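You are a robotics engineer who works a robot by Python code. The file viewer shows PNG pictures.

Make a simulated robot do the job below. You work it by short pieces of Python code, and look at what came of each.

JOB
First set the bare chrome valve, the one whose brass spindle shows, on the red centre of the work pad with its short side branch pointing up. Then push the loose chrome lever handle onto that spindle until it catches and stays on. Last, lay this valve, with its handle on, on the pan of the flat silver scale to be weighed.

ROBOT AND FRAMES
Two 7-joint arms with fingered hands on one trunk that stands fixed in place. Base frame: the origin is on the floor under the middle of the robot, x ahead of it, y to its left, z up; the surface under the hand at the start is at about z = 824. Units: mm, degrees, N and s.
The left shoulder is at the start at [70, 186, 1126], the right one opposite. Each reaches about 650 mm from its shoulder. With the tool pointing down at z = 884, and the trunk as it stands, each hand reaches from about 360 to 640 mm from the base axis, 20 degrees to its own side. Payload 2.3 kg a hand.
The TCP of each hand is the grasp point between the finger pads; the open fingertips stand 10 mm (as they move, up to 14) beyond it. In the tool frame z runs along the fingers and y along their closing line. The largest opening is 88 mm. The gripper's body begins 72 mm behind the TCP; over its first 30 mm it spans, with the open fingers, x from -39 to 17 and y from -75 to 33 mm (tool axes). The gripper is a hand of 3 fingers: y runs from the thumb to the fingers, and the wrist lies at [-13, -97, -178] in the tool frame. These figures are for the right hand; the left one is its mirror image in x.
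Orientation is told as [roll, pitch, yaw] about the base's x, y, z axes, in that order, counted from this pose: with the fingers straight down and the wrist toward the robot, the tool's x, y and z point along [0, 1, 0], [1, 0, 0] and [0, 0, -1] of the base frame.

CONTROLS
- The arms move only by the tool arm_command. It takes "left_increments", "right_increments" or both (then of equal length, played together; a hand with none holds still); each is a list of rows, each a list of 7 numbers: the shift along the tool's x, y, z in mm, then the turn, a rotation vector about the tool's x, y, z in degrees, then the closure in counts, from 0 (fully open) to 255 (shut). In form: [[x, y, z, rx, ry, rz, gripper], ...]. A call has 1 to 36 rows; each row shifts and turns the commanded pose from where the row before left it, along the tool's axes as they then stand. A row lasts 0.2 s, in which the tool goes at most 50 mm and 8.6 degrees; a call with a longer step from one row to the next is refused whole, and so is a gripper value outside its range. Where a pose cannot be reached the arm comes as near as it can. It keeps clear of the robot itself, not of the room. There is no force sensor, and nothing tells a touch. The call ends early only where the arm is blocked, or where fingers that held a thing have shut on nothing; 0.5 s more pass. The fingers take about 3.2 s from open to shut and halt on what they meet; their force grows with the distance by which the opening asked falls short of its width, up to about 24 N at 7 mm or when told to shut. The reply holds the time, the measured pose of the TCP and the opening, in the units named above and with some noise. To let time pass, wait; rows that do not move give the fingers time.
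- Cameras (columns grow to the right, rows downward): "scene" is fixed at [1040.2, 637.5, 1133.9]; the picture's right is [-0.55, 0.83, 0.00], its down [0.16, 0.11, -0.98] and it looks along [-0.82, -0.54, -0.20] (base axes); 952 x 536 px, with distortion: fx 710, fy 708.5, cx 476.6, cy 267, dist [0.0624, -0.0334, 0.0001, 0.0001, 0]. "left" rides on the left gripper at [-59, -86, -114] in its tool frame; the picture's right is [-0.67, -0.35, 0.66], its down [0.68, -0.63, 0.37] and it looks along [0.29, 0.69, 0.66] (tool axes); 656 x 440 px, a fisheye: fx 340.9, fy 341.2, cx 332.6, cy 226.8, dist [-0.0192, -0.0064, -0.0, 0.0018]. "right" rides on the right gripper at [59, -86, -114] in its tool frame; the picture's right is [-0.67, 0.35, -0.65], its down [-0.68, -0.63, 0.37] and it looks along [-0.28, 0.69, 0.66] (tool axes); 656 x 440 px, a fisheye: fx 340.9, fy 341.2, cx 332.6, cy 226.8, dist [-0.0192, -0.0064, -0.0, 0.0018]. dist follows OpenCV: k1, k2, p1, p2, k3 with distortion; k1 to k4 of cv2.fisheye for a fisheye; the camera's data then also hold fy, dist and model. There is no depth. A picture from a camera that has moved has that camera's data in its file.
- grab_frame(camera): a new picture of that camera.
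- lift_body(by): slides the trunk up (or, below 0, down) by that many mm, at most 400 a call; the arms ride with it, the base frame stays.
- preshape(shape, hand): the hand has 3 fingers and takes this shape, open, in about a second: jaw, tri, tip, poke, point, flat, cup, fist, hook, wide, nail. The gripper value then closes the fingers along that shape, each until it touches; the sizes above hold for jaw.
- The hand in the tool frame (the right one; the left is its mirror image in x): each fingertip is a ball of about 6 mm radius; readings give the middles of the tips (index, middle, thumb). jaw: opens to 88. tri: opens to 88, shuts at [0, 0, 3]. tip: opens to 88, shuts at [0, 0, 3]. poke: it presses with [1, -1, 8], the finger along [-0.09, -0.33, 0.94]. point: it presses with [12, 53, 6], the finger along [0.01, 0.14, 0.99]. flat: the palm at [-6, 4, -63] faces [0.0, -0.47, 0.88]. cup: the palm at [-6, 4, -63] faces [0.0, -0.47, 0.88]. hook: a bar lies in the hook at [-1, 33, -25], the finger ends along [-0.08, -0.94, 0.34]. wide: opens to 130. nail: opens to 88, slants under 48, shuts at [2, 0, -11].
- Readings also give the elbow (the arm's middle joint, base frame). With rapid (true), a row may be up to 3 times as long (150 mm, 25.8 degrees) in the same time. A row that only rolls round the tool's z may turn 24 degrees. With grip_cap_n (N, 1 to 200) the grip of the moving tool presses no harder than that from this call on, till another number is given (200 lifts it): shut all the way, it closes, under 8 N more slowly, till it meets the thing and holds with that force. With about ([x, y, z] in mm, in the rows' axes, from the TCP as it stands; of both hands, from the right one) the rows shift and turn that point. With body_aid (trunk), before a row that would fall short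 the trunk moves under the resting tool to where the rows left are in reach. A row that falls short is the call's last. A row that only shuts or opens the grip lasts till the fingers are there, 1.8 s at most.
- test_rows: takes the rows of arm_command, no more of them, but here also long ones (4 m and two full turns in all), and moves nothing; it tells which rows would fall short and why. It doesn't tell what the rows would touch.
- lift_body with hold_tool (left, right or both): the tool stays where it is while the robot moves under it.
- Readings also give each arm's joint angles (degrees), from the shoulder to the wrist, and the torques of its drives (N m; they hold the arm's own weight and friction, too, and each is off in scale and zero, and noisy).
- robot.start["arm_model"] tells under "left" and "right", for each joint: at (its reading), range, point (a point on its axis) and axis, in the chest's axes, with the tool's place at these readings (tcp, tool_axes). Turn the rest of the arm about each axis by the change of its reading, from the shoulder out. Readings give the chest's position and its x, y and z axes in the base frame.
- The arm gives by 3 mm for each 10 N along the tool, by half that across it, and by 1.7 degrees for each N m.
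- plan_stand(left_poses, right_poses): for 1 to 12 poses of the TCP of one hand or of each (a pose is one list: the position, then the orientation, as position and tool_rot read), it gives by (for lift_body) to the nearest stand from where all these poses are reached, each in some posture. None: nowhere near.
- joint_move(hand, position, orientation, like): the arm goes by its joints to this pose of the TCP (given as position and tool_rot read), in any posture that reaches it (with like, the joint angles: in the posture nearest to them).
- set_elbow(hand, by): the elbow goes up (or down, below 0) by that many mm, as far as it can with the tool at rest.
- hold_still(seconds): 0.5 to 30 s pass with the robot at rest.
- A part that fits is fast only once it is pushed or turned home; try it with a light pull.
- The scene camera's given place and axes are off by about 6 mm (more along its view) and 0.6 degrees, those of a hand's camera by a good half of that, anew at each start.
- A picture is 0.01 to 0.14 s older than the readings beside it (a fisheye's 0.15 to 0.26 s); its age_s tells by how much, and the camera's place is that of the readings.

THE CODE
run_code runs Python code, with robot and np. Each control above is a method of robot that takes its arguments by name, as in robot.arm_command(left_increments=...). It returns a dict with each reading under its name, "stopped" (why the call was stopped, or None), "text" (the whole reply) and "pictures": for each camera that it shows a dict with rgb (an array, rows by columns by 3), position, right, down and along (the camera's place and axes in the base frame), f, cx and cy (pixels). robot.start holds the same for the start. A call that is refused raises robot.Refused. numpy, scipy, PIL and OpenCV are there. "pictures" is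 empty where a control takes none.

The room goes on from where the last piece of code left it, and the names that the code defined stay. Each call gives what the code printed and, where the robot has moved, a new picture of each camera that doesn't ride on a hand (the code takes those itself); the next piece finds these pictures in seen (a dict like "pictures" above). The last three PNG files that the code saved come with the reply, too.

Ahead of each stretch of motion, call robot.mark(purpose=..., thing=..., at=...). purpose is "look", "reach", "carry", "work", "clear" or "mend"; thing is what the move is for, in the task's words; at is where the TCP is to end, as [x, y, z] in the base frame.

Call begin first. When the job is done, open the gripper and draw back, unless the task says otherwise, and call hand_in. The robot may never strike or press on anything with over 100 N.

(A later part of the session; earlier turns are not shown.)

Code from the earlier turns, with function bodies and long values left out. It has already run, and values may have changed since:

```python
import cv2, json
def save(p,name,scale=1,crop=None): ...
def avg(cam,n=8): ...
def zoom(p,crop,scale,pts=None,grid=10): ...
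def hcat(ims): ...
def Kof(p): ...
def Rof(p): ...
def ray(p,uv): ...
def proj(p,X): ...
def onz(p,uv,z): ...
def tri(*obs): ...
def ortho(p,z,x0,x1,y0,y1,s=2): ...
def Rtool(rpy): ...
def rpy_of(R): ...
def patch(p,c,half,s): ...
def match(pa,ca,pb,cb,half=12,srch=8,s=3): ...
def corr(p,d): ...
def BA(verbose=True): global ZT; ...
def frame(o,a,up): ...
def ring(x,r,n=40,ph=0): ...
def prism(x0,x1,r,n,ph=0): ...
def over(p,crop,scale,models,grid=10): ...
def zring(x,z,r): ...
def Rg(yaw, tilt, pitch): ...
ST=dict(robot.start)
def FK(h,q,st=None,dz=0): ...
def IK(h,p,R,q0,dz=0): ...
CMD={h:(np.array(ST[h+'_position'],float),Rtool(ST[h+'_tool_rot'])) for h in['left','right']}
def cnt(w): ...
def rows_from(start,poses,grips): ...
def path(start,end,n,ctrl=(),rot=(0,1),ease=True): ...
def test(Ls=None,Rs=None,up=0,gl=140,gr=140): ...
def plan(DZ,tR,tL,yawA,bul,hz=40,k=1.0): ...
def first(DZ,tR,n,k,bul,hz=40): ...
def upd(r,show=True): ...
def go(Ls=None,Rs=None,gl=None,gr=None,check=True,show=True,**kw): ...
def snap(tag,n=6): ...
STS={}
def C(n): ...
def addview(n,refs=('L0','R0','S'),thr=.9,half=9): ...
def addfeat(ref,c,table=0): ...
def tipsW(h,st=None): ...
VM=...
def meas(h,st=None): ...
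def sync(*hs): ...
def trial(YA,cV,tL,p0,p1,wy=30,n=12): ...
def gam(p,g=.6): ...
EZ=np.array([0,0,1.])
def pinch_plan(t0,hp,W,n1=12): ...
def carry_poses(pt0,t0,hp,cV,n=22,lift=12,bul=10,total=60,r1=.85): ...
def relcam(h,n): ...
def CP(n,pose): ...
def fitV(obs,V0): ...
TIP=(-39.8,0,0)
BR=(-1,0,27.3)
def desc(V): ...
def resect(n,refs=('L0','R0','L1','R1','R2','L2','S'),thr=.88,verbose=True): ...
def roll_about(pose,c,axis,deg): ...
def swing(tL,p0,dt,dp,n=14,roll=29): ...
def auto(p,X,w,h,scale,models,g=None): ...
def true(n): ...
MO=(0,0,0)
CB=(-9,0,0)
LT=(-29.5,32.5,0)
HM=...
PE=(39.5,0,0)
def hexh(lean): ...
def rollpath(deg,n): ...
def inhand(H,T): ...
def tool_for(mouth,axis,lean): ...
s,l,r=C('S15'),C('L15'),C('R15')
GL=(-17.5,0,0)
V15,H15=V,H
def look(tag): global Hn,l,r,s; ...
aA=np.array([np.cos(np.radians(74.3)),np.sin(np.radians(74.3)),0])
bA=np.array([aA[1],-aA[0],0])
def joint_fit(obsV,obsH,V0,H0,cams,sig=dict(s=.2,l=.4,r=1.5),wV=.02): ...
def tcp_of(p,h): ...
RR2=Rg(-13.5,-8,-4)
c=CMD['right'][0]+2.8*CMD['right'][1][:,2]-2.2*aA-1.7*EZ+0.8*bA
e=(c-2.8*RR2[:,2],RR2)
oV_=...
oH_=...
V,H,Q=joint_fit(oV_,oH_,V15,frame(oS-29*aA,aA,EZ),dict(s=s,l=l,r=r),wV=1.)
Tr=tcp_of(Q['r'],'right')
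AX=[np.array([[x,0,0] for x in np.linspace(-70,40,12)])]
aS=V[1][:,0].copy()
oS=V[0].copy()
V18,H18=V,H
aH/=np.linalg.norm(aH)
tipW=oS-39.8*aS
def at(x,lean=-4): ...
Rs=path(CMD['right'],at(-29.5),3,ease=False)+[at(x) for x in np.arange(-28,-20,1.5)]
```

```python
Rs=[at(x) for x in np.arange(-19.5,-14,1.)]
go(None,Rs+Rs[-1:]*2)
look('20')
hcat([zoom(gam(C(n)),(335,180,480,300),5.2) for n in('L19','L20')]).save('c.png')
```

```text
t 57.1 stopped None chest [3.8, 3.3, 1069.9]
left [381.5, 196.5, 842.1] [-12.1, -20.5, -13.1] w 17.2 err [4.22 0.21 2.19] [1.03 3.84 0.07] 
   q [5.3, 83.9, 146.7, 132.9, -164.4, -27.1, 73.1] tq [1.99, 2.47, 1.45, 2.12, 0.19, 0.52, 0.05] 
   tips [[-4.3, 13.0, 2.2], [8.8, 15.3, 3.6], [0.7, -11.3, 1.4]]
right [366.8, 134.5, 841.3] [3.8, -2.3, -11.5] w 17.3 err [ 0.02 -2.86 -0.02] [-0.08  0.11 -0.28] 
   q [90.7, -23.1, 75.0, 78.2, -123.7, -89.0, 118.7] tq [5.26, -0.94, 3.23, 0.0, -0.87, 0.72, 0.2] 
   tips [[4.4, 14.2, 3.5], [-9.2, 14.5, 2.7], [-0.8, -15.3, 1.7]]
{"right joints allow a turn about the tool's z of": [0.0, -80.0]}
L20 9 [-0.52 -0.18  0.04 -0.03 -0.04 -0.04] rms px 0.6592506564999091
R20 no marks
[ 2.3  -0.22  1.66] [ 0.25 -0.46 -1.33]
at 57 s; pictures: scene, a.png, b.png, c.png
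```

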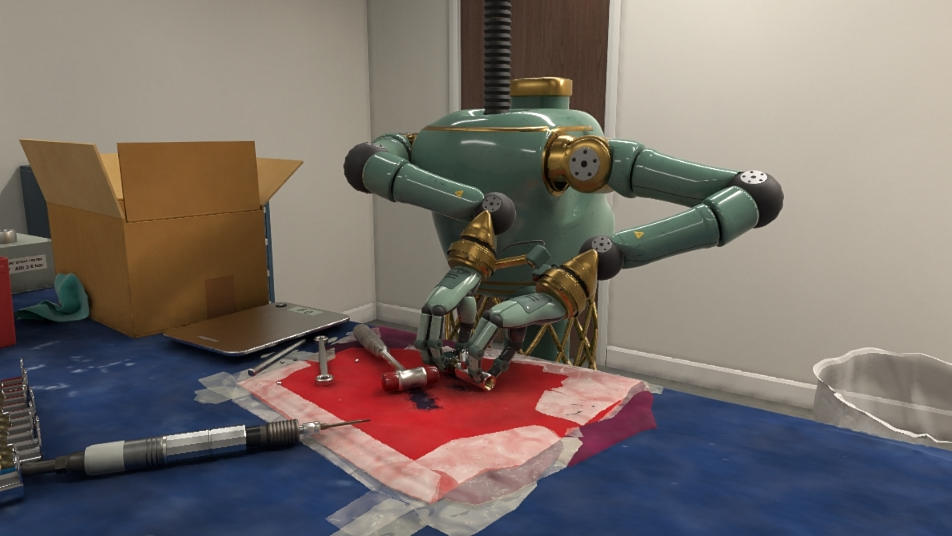

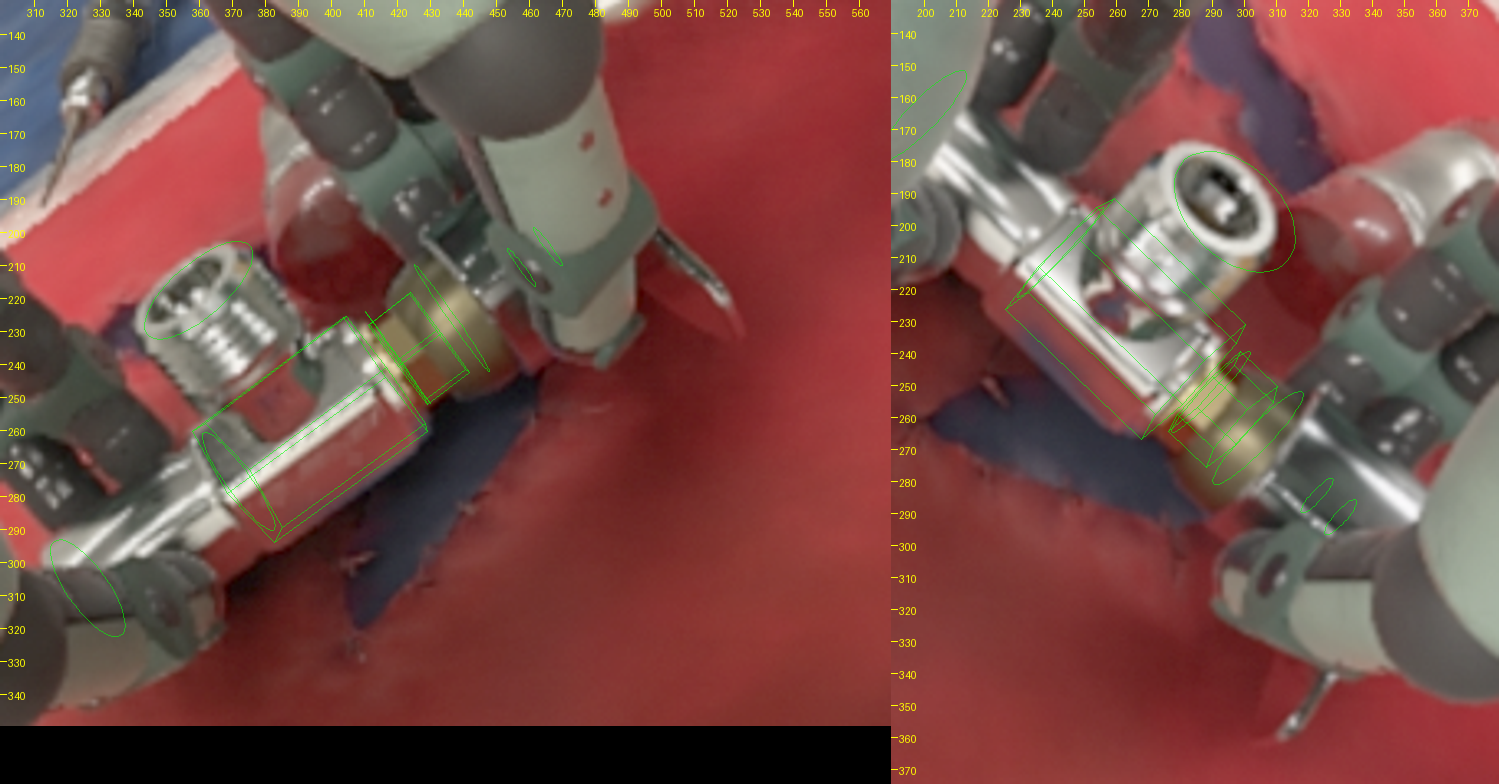

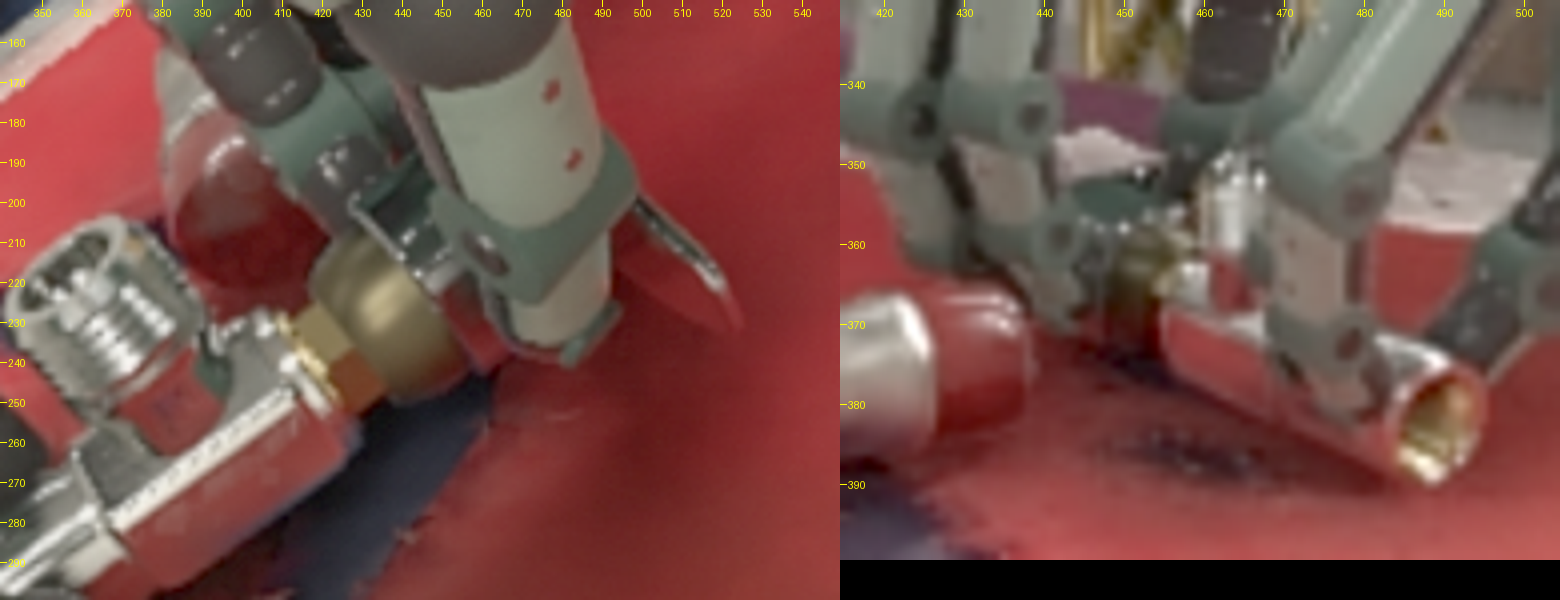

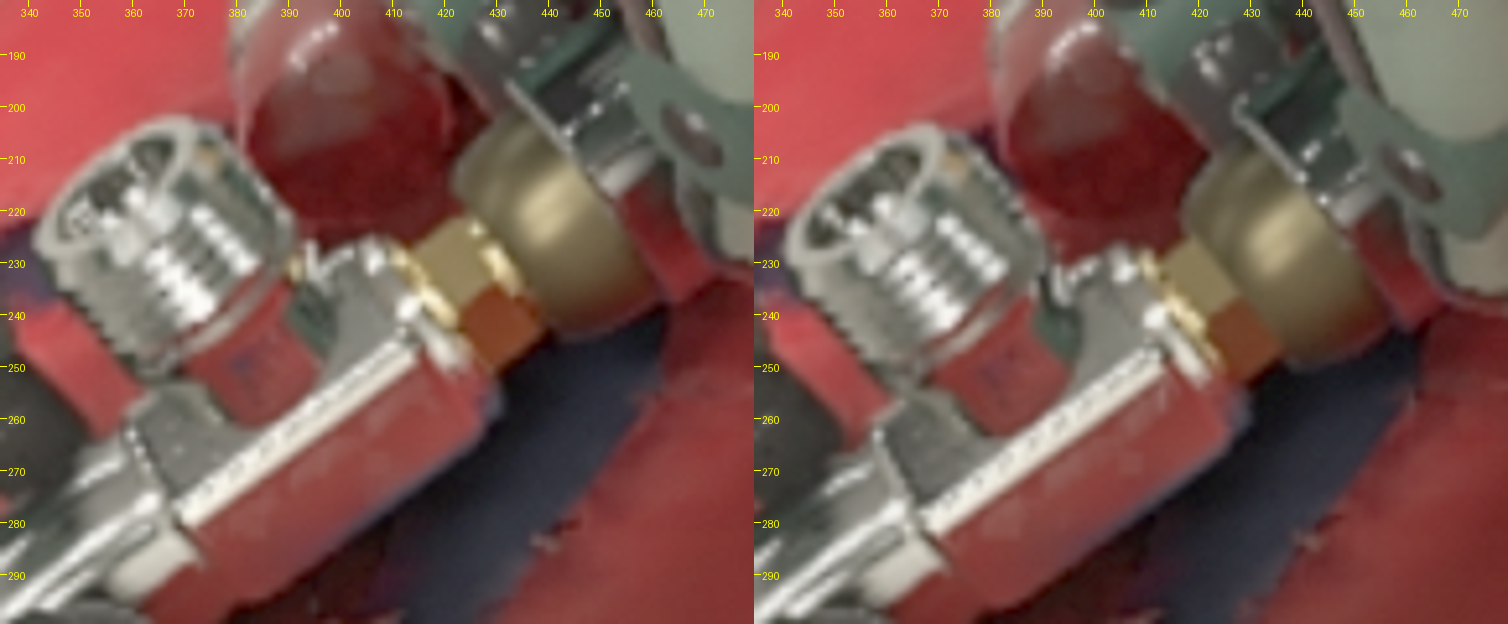

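```python
def force(h,a,b):
    q=np.array(b[h+'_joint angles']);p0=FK(h,q)[0];J=np.array([(FK(h,q+np.eye(7)[i]*.1)[0]-p0)/np.radians(.1)/1000 for i in range(7)])
    w=1/np.array([.3,.3,.15,.15,.06,.06,.04]);dt=np.array(b[h+'_joint torques'])-a[h+'_joint torques']
    f=np.linalg.lstsq(J*w[:,None],dt*w,rcond=None)[0];return np.array([aA,bA,EZ])@f
def forces(ref='19'):print('force by hands (along, ahead, up): R',force('right',STS[ref],ST),'L',force('left',STS[ref],ST))
def track(n0,n1,c,half=8,srch=25):
    a=cv2.resize(C(n0)['rgb'],None,fx=4,fy=4,interpolation=cv2.INTER_CUBIC);b=cv2.resize(C(n1)['rgb'],None,fx=4,fy=4,interpolation=cv2.INTER_CUBIC)
    x,y=int(c[0]*4),int(c[1]*4);h=half*4;S_=srch*4
    m=cv2.matchTemplate(b[y-h-S_:y+h+S_,x-h-S_:x+h+S_],a[y-h:y+h,x-h:x+h],cv2.TM_CCOEFF_NORMED);i,j=np.unravel_index(m.argmax(),m.shape)
    return np.array([j-S_,i-S_])/4,round(float(m.max()),2)
def rel(tag):
    u=(proj(C('L19'),oS-19*aS)-proj(C('L19'),oS-20*aS))[0];ur=(proj(C('R19'),oS-19*aS)-proj(C('R19'),oS-20*aS))[0]
    v,q1=track('L19','L'+tag,(410,241),8);h,q2=track('L19','L'+tag,(440,216),10)
    print('L: valve moved',round(v@u/(u@u),2),'handle moved',round(h@u/(u@u),2),'deeper by',round((h-v)@u/(u@u),2),q1,q2)
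    v,q1=track('R19','R'+tag,(272,238),7,35);h,q2=track('R19','R'+tag,(303,264),9)
    print('R: valve moved',round(v@ur/(ur@ur),2),'handle moved',round(h@ur/(ur@ur),2),'deeper by',round((h-v)@ur/(ur@ur),2),q1,q2)
forces();rel('20')
Rs=[at(x) for x in np.arange(-13.5,-9,1.)]
go(None,Rs+Rs[-1:]*1)
look('21');forces();rel('21')
hcat([zoom(gam(C(n)),(335,180,480,300),5.2) for n in('L20','L21')]).save('c.png')
```

```text
force by hands (along, ahead, up): R [ 4.69 -0.03 -0.19] L [-2.84  0.41 -0.4 ]
L: valve moved 0.91 handle moved 3.08 deeper by 2.16 0.96 0.96
R: valve moved -3.77 handle moved -2.06 deeper by 1.71 0.86 0.98
t 58.4 stopped None chest [3.5, 3.1, 1070.1]
left [381.1, 197.5, 842.4] [-11.9, -20.4, -13.0] w 17.2 err [3.82 1.21 2.49] [1.23 3.9  0.25] 
   q [5.4, 84.0, 146.7, 132.8, -164.3, -27.0, 73.1] tq [1.28, 2.25, 1.0, 2.83, 0.42, 0.94, 0.11] 
   tips [[-4.3, 13.0, 2.2], [9.5, 14.2, 3.1], [0.7, -11.3, 1.4]]
right [367.8, 139.5, 841.1] [3.8, -2.3, -11.5] w 16.5 err [-0.38 -2.66 -0.15] [-0.08  0.11 -0.28] 
   q [82.6, -22.6, 81.8, 76.0, -133.3, -94.7, 112.8] tq [4.8, -2.57, 3.53, 0.32, -1.01, 1.23, 0.2] 
   tips [[5.2, 13.4, 2.4], [-9.2, 14.5, 2.7], [-0.8, -15.3, 1.7]]
{"right joints allow a turn about the tool's z of": [0.0, -80.0]}
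L21 10 [-0.47 -0.1   0.37 -0.07 -0.08 -0.03] rms px 0.7548795407810434
R21 1 [ 0.71 -0.61  1.29  0.02  0.04  0.01] rms px 0.06973347081299819
[2.74 0.59 1.87] [ 0.1  -2.29 -1.47]
force by hands (along, ahead, up): R [ 7.2  -0.54  0.  ] L [-5.22 -0.12 -0.98]
L: valve moved 2.01 handle moved 5.19 deeper by 3.19 0.93 0.97
R: valve moved -5.62 handle moved -2.92 deeper by 2.71 0.83 0.96
at 58 s; pictures: scene, a.png, b.png, c.png
```

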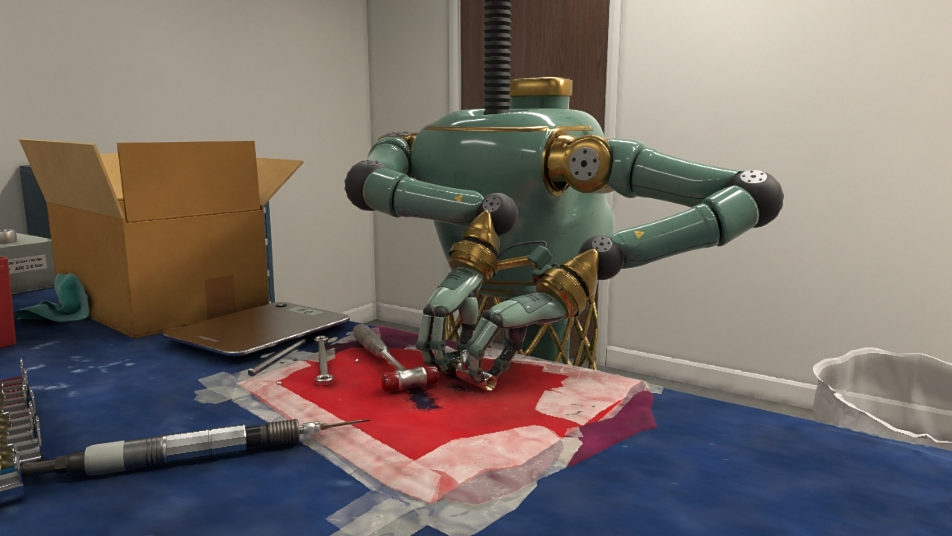

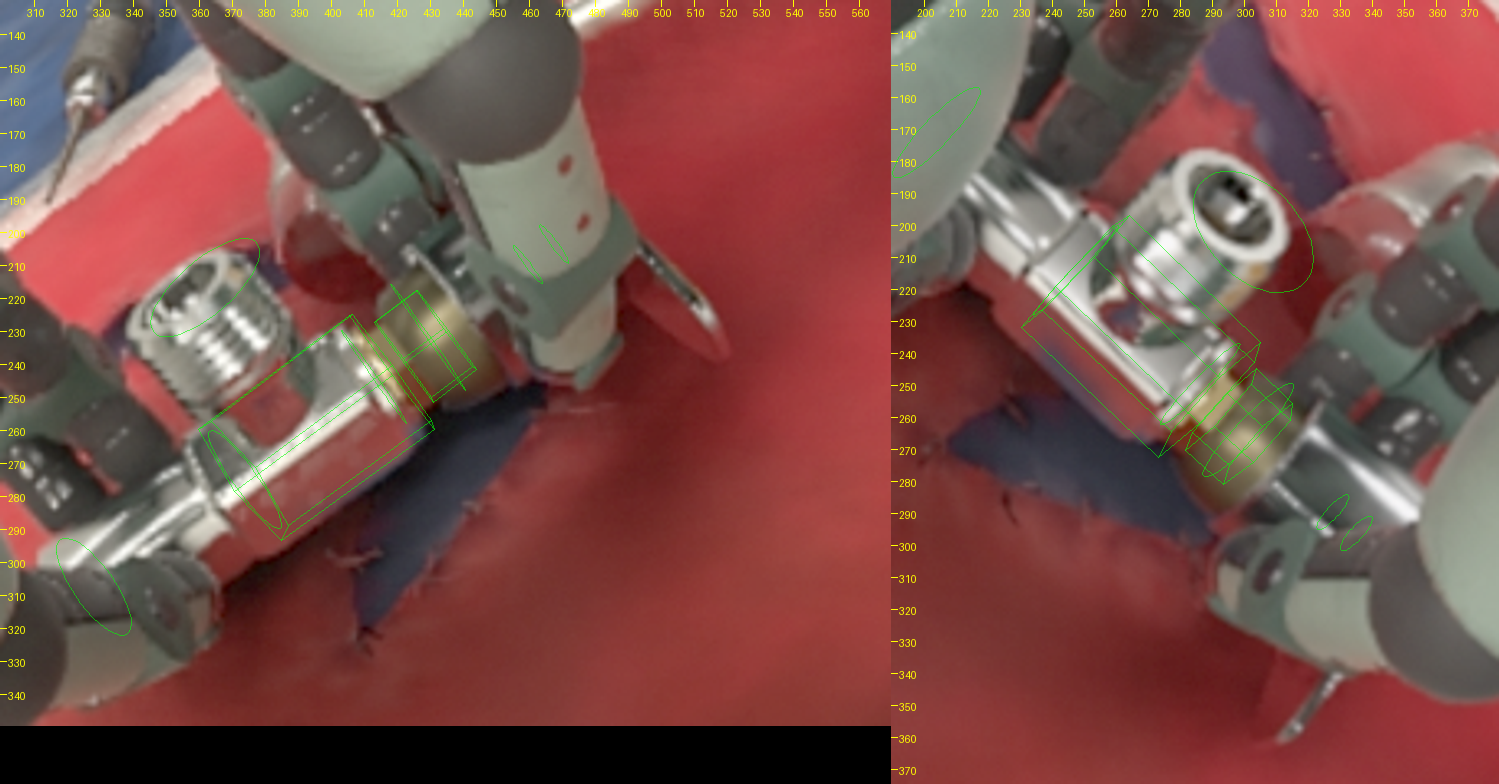

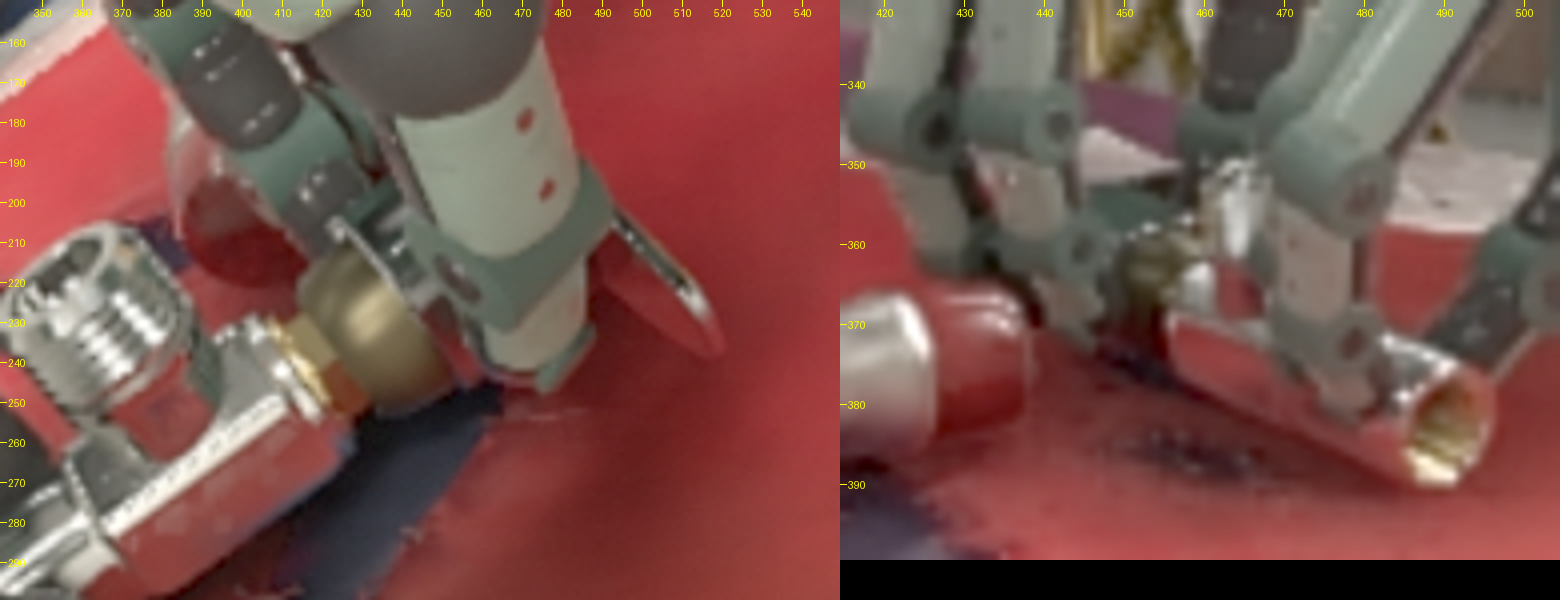

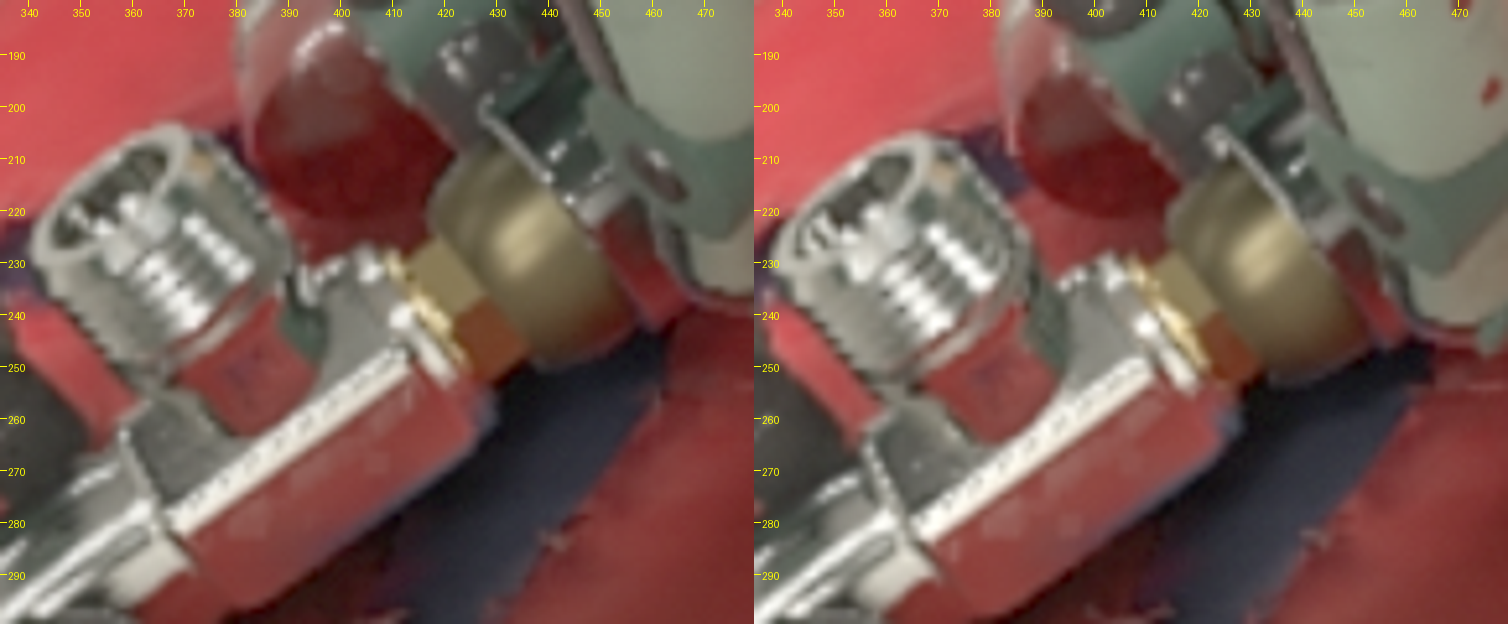

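```python
Rs=[at(x) for x in np.arange(-8.5,-4,1.)]
print(test(None,Rs+[at(x) for x in np.arange(-3.5,6,1.)],gr=255))
go(None,Rs+Rs[-1:]*1)
look('22');forces();rel('22')
hcat([zoom(gam(C(n)),(335,180,480,300),5.2) for n in('L21','L22')]).save('c.png')
```

```text
every row is in reach
t 59.8 stopped None chest [3.2, 3.5, 1071.6]
left [381.0, 197.7, 842.5] [-12.0, -20.6, -13.0] w 17.0 err [3.72 1.41 2.59] [1.09 3.73 0.21] 
   q [5.4, 83.7, 146.6, 132.8, -164.4, -27.2, 72.8] tq [1.49, 1.98, 0.69, 2.76, 0.42, 0.61, 0.07] 
   tips [[-4.3, 13.0, 2.2], [9.5, 14.2, 3.1], [0.1, -10.8, 0.8]]
right [369.2, 142.6, 842.2] [3.6, -2.2, -11.9] w 16.5 err [-0.38 -4.35  1.03] [-0.25  0.25 -0.69] 
   q [75.6, -22.8, 88.0, 74.5, -142.3, -99.1, 107.4] tq [5.29, -1.87, 2.75, 1.0, -0.71, 0.64, 0.22] 
   tips [[6.0, 12.4, 3.2], [-9.8, 13.4, 3.0], [0.4, -14.3, 2.2]]
{"right joints allow a turn about the tool's z of": [0.0, -140.0]}
L22 11 [ 0.11  1.63 -0.76 -0.09 -0.03  0.  ] rms px 0.6013902936986295
R22 2 [ 0.17 -0.86  0.62  0.02  0.02  0.02] rms px 0.06636325863594861
[2.44 0.54 2.11] [-0.06 -4.44 -0.94]
force by hands (along, ahead, up): R [ 3.66 -1.28  1.61] L [-4.24 -1.37 -1.22]
L: valve moved 1.92 handle moved 5.37 deeper by 3.45 0.89 0.87
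R: valve moved -9.2 handle moved -6.7 deeper by 2.5 0.75 0.94
at 60 s; pictures: scene, a.png, b.png, c.png
```

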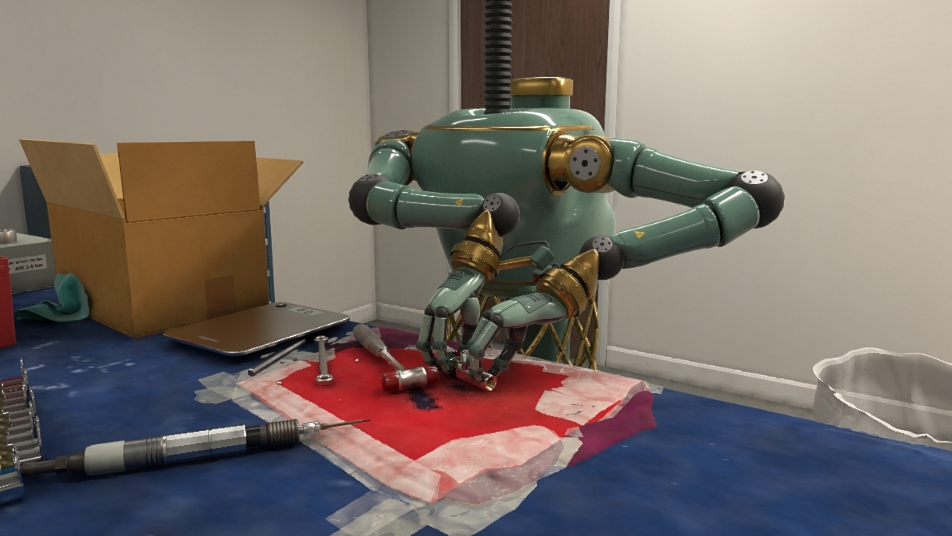

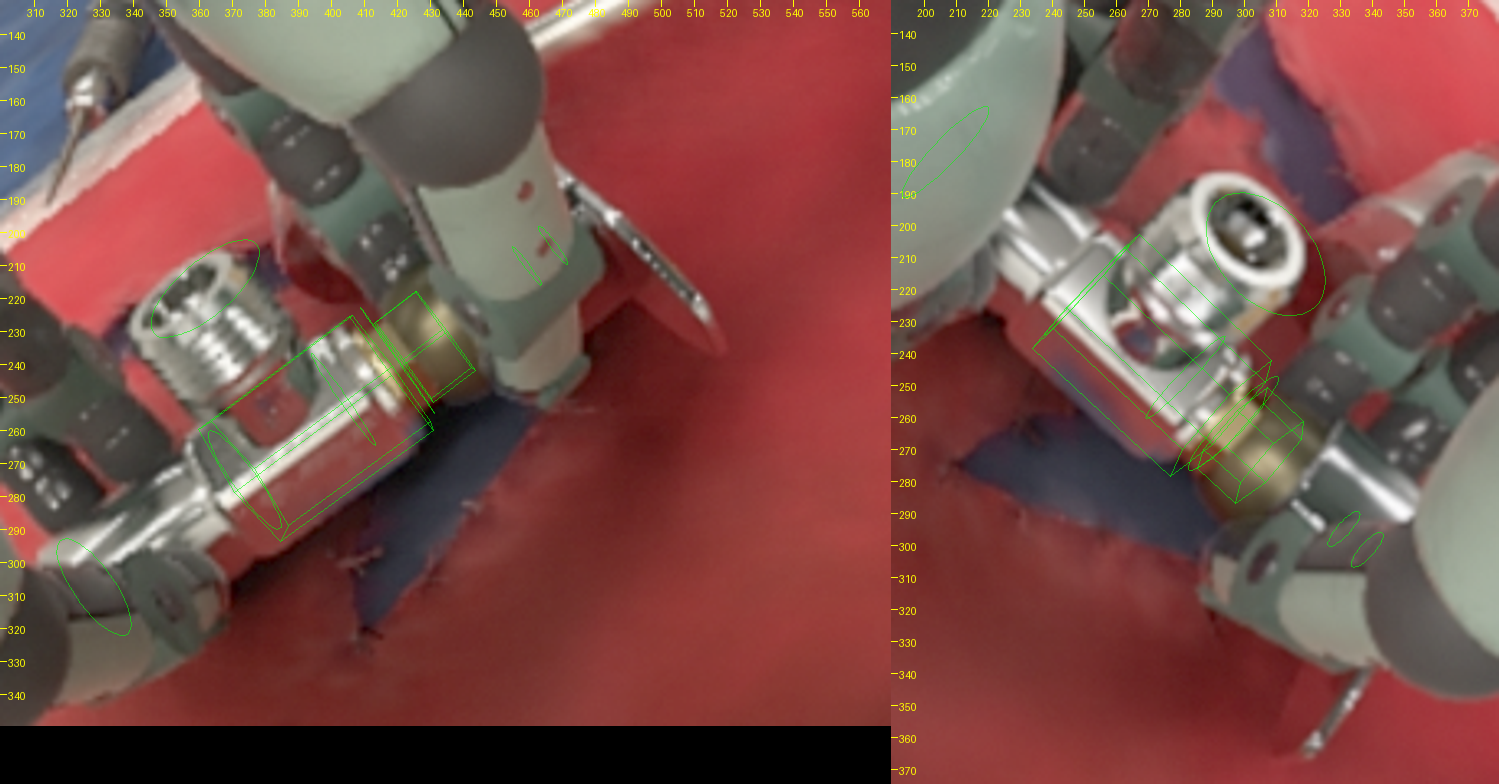

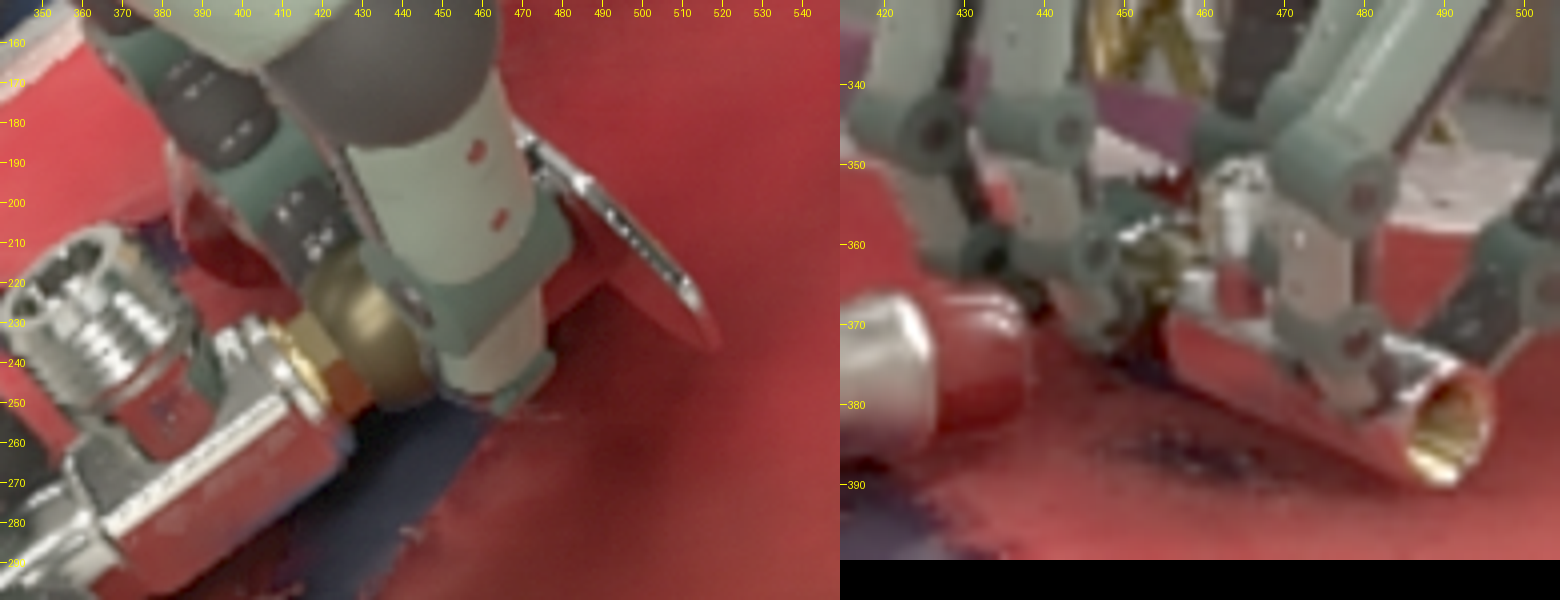

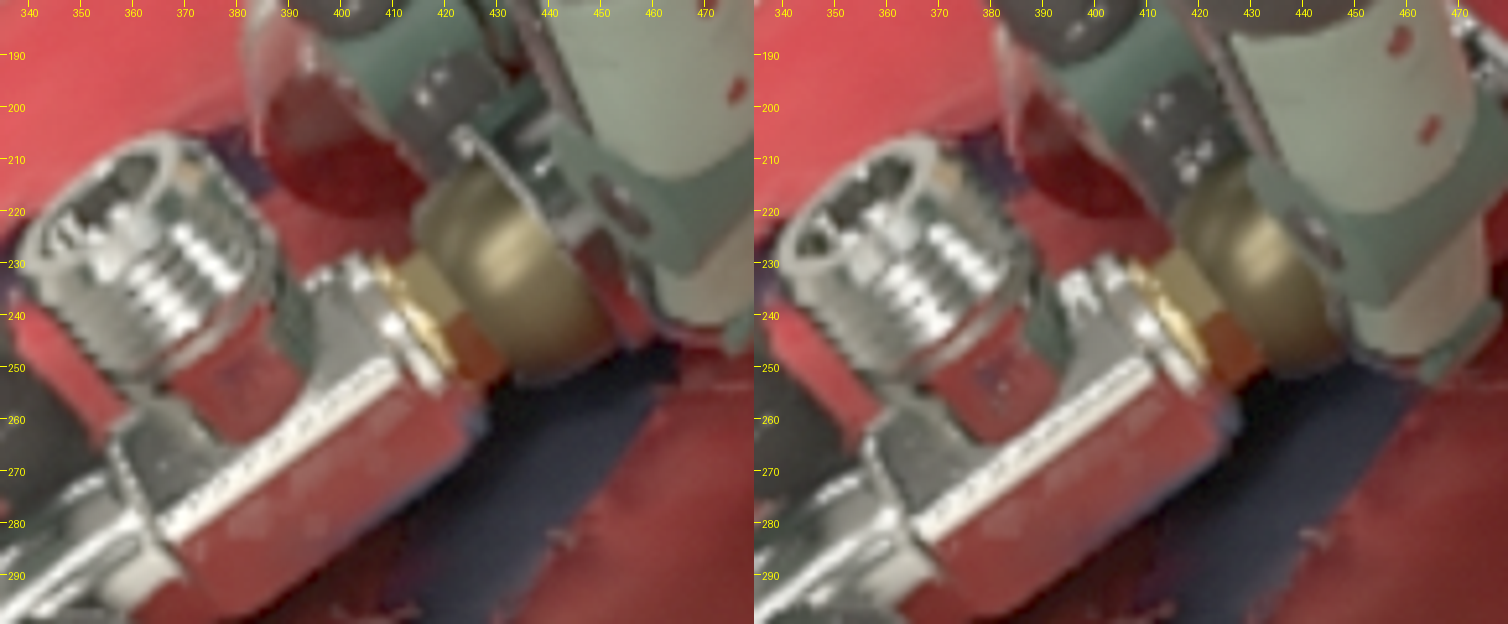

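```python
RP=Rg(8,-24,0)
c=oS-63*aA;c[2]=839.3
cT=np.array([2.5,0,3]);e=(c-RP@cT,RP)
p0,R0r=CMD['right']
a1=(p0-6*aA,R0r)
Rs=path(CMD['right'],a1,2,ease=False)+[a1]
Rs+=path(a1,e,13,[a1[0]+[0,0,45],e[0]+[0,0,48]],rot=(.12,.85))+[e]*2
gr=[cnt(24),cnt(30),cnt(30)]+[cnt(30)]*3+list(np.linspace(cnt(30),255,8)[1:])+[255]*5
for p,R in Rs:
    th=p+R@[0,-20,2]-oS;print(round(th@aA,1),round(th@bA,1),round(th[2],1))
robot.mark(purpose='mend',thing='lever handle: fingertips to its back after the grip slid',at=[float(v) for v in e[0]])
print(test(None,Rs,gr=200))
```

```text
-27.8 -20.1 0.0
-30.8 -20.1 0.0
-30.8 -20.1 0.0
-31.0 -20.1 6.1
-32.0 -20.0 13.2
-34.5 -19.9 20.6
-38.4 -19.7 27.2
-43.4 -19.5 32.3
-49.2 -19.1 35.1
-55.3 -18.7 35.4
-61.1 -18.3 33.2
-66.1 -17.9 28.6
-70.0 -17.5 22.2
-72.3 -17.3 14.7
-73.3 -17.2 7.3
-73.5 -17.2 0.9
-73.5 -17.2 0.9
-73.5 -17.2 0.9
every row is in reach
at 60 s; pictures: scene
```

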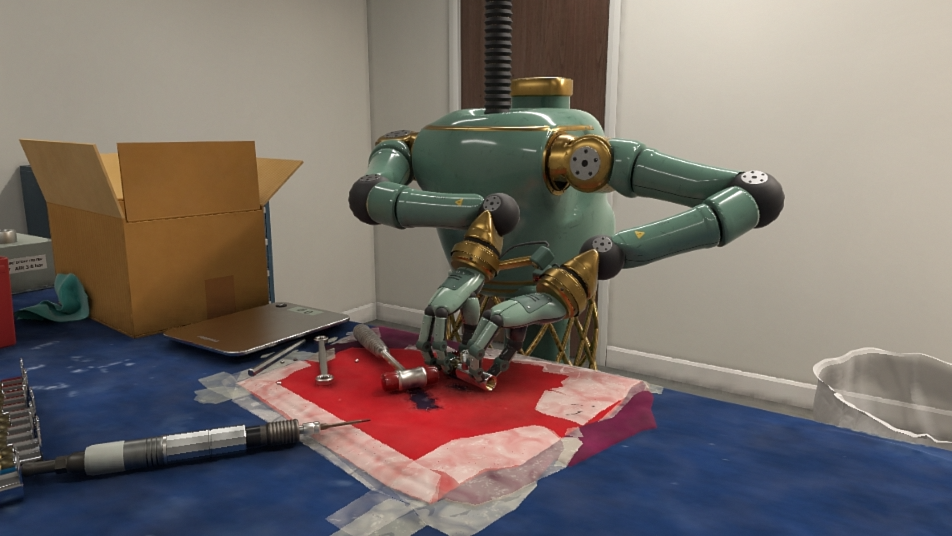

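```python
go(None,Rs,None,gr)
def look2(tag,ref):
    global s,l,r
    snap(tag,3);resect('L'+tag);resect('R'+tag)
    s,l,r=C('S'+tag),C('L'+tag),C('R'+tag);print(true('L'+tag)[0]-CMD['left'][0],true('R'+tag)[0]-CMD['right'][0])
    hcat([zoom(gam(l),(290,100,590,350),3.2),zoom(gam(r),(130,60,380,370),2.6)]).save('a.png')
    zoom(gam(s),(395,320,505,400),10).save('b.png')
    hcat([zoom(gam(C(n)),(335,180,480,300),5.2) for n in('L'+ref,'L'+tag)]).save('c.png')
    u=(proj(C('L19'),oS-19*aS)-proj(C('L19'),oS-20*aS))[0]
    v,q1=track('L19','L'+tag,(410,241),8);h,q2=track('L19','L'+tag,(440,216),10,35)
    print('L: valve moved',round(v@u/(u@u),2),'handle moved',round(h@u/(u@u),2),'deeper by',round((h-v)@u/(u@u),2),q1,q2)
look2('23','22');forces()
```

```text
t 63.8 stopped None chest [3.3, 3.1, 1072.1]
left [379.6, 195.7, 842.2] [-12.1, -20.4, -13.0] w 17.1 err [ 2.32 -0.59  2.29] [1.05 3.94 0.17] 
   q [5.3, 83.9, 146.7, 132.9, -164.4, -26.9, 73.2] tq [1.61, 3.66, 1.42, 0.72, 0.01, -0.04, -0.06] 
   tips [[-4.3, 13.0, 2.2], [9.2, 14.0, 1.9], [-0.9, -10.7, 1.1]]
right [359.4, 100.4, 841.2] [23.9, 0.0, 7.7] w 0.0 err [-0.18 -4.84  0.18] [-0.1  -0.01 -0.3 ] 
   q [77.4, 11.0, 83.5, 111.6, -146.1, -70.9, 110.7] tq [5.56, -0.99, 2.9, 0.62, -0.36, 0.08, 0.03] 
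   tips [[4.6, 2.1, 4.5], [-9.2, 3.4, 2.4], [-0.4, -4.9, 2.4]]
{"right joints allow a turn about the tool's z of": [100.0, -140.0]}
L23 7 [-0.16 -0.08 -0.59 -0.09  0.    0.02] rms px 1.0448291791097903
R23 17 [ 0.61 -0.94 -0.79 -0.05 -0.16  0.1 ] rms px 0.468852074877392
[ 1.93 -1.28  2.16] [ 0.33 -3.62  0.19]
L: valve moved 1.04 handle moved 2.33 deeper by 1.29 0.89 0.9
force by hands (along, ahead, up): R [-1.72 -1.88  2.94] L [ 0.26  0.38 -1.29]
at 64 s; pictures: scene, a.png, b.png, c.png
```

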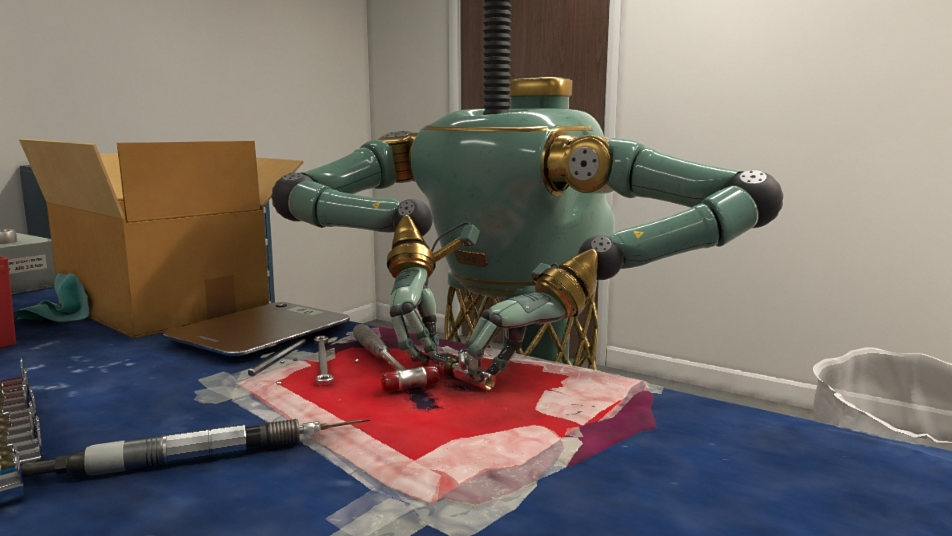

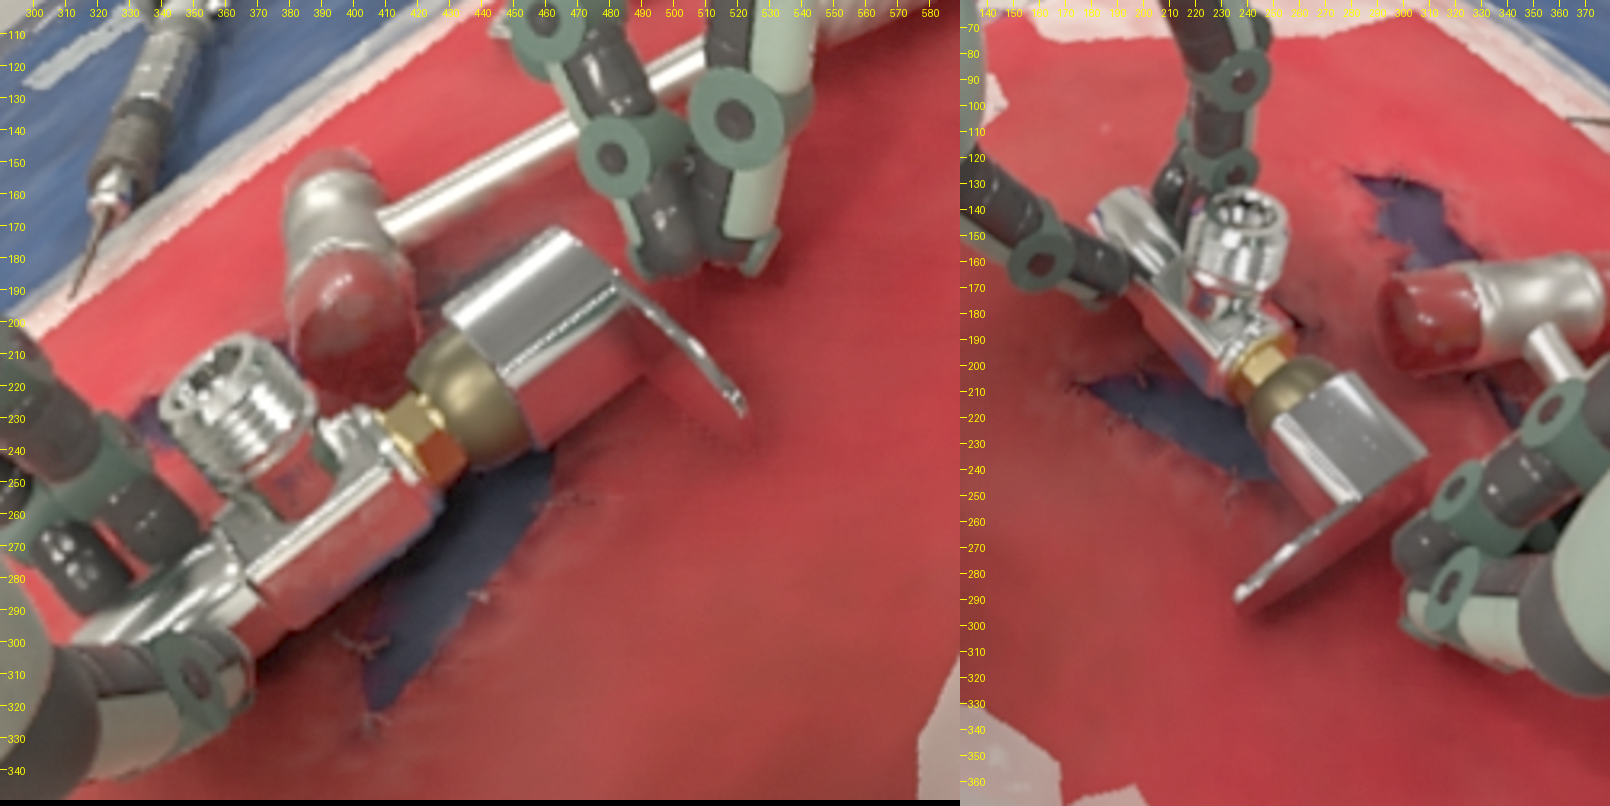

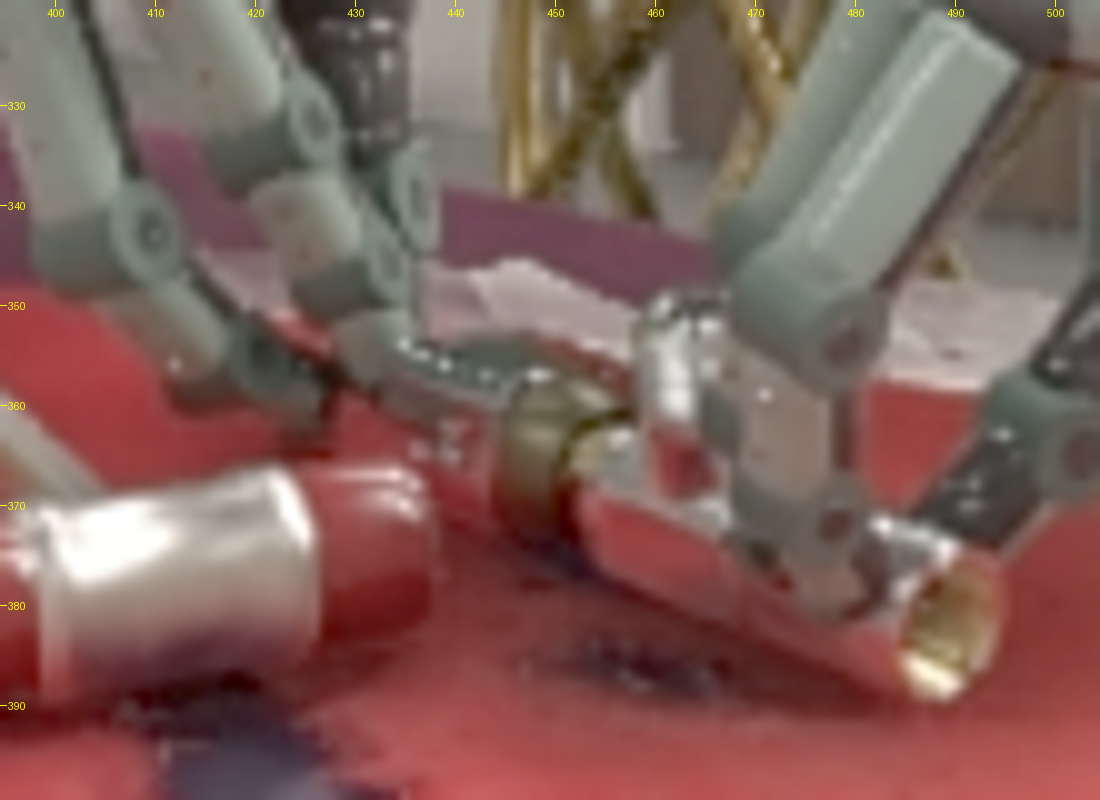

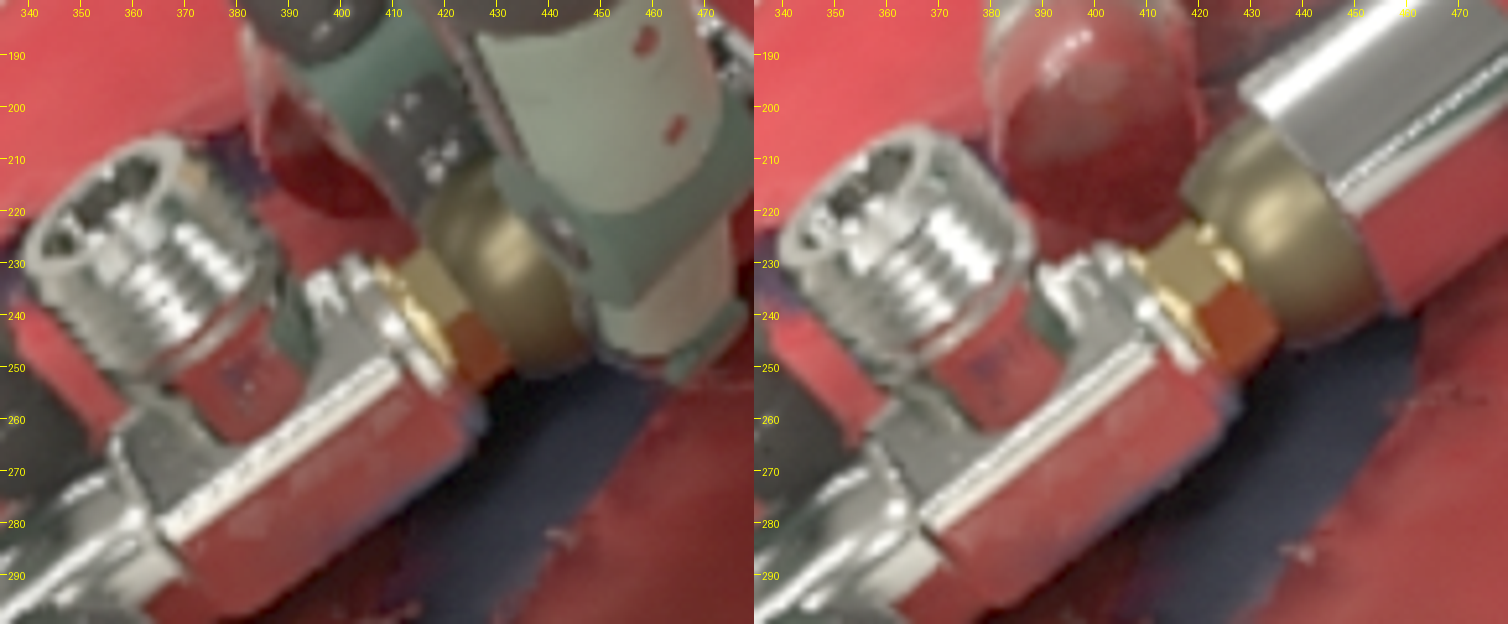

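```python
oV_=[('r',BR,(239,141.5),1),('l',BR,(355,216.5),1),('s',PE,(489,382),.7),('l',GL,(421.5,236),1.5),('r',GL,(246,200),1.5)]
oH_=[('l',MO,(427,229),1.2),('l',CB,(443,220),1.2),('l',LT,(522,231),2),('r',LT,(239,294),2),('r',(-9,-8.5,8.5),(280,202.5),1.2),('l',(-9,-8.5,8.5),(428,196),1.2),('r',(-30,-8.5,8.5),(309,233.5),1.2),('l',(-30,-8.5,8.5),(463,170),1.2),('s',(-30,-8.5,8.5),(434.5,354.5),1),('s',(-9,-8.5,8.5),(444.5,359),1.5),('r',(-9,8.5,8.5),(249,222),2),('r',(-29,8.5,8.5),(279,254),2)]
V,H,Q=joint_fit(oV_,oH_,V18,frame(oS-21*aA,aA,EZ),dict(s=s,l=l,r=r),sig=dict(s=.2,l=.5,r=.5),wV=.4);desc(V);desc(H)
print('mouth in valve frame',V[1].T@(H[0]-V[0]),'back in valve frame',V[1].T@(H[0]-30.5*H[1][:,0]-V[0]))
Tr=tcp_of(Q['r'],'right');print(Tr[0]-CMD['right'][0]);tp=Tr[0]+np.array(ST['right_fingertips'])@Tr[1].T;print('tips in handle frame',(tp-H[0])@H[1],'\n',(tp-V[0])@V[1])
Tl=tcp_of(Q['l'],'left');print('left tips in valve frame',(Tl[0]+np.array(ST['left_fingertips'])@Tl[1].T-V[0])@V[1])
def balls(p,pts):
    return [(frame(x,x-p['position'],EZ),[ring(0,6)]) for x in pts]
over(gam(Q['l']),(305,130,560,320),5.2,[(V,VM+AX),(H,HM)]+balls(Q['l'],tp)).save('a.png');hcat([over(gam(Q['r']),(170,120,375,345),4,[(V,VM+AX),(H,HM)]+balls(Q['r'],tp)),over(gam(Q['s']),(410,330,500,400),8,[(V,VM),(H,HM)]+balls(Q['s'],tp))]).save('b.png')
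```

```text
res [-0.7 -0.8 -0.1 -0.4 -0.3 -0.  -0.8  0.5  0.8  2.5  0.3  0.6  0.1 -1.5  0.4  0.5 -0.4 -0.3 -0.4 -0.  -0.2  0.4  0.3 -0.1  0.1  0.6  0.  -0.   0.7
 -0.7  1.1 -0.1  0.3 -0.4] cam [-0.   -0.02  0.   -0.08  0.19 -0.02  0.16  0.13 -0.02]
o [378.21 170.52 838.31] heading 75.3 elev -2.3 lean 4.4
o [373.25 149.14 839.4 ] heading 77.3 elev 1.8 lean -12.2
mouth in valve frame [-21.96  -0.63   0.26] back in valve frame [-52.36  -1.89  -1.83]
[ 0.32 -3.84  0.18]
tips in handle frame [[-43.11   2.43   1.48]
 [-55.4   -2.62  -3.01]
 [-50.63   6.97   2.62]] 
 [[-65.1    0.33  -1.98]
 [-76.89  -6.29  -5.66]
 [-72.77   4.69  -2.71]]
left tips in valve frame [[19.51 -6.78  8.39]
 [32.89 -8.34  6.99]
 [22.74 14.99 -1.11]]
at 64 s; pictures: a.png, b.png
```

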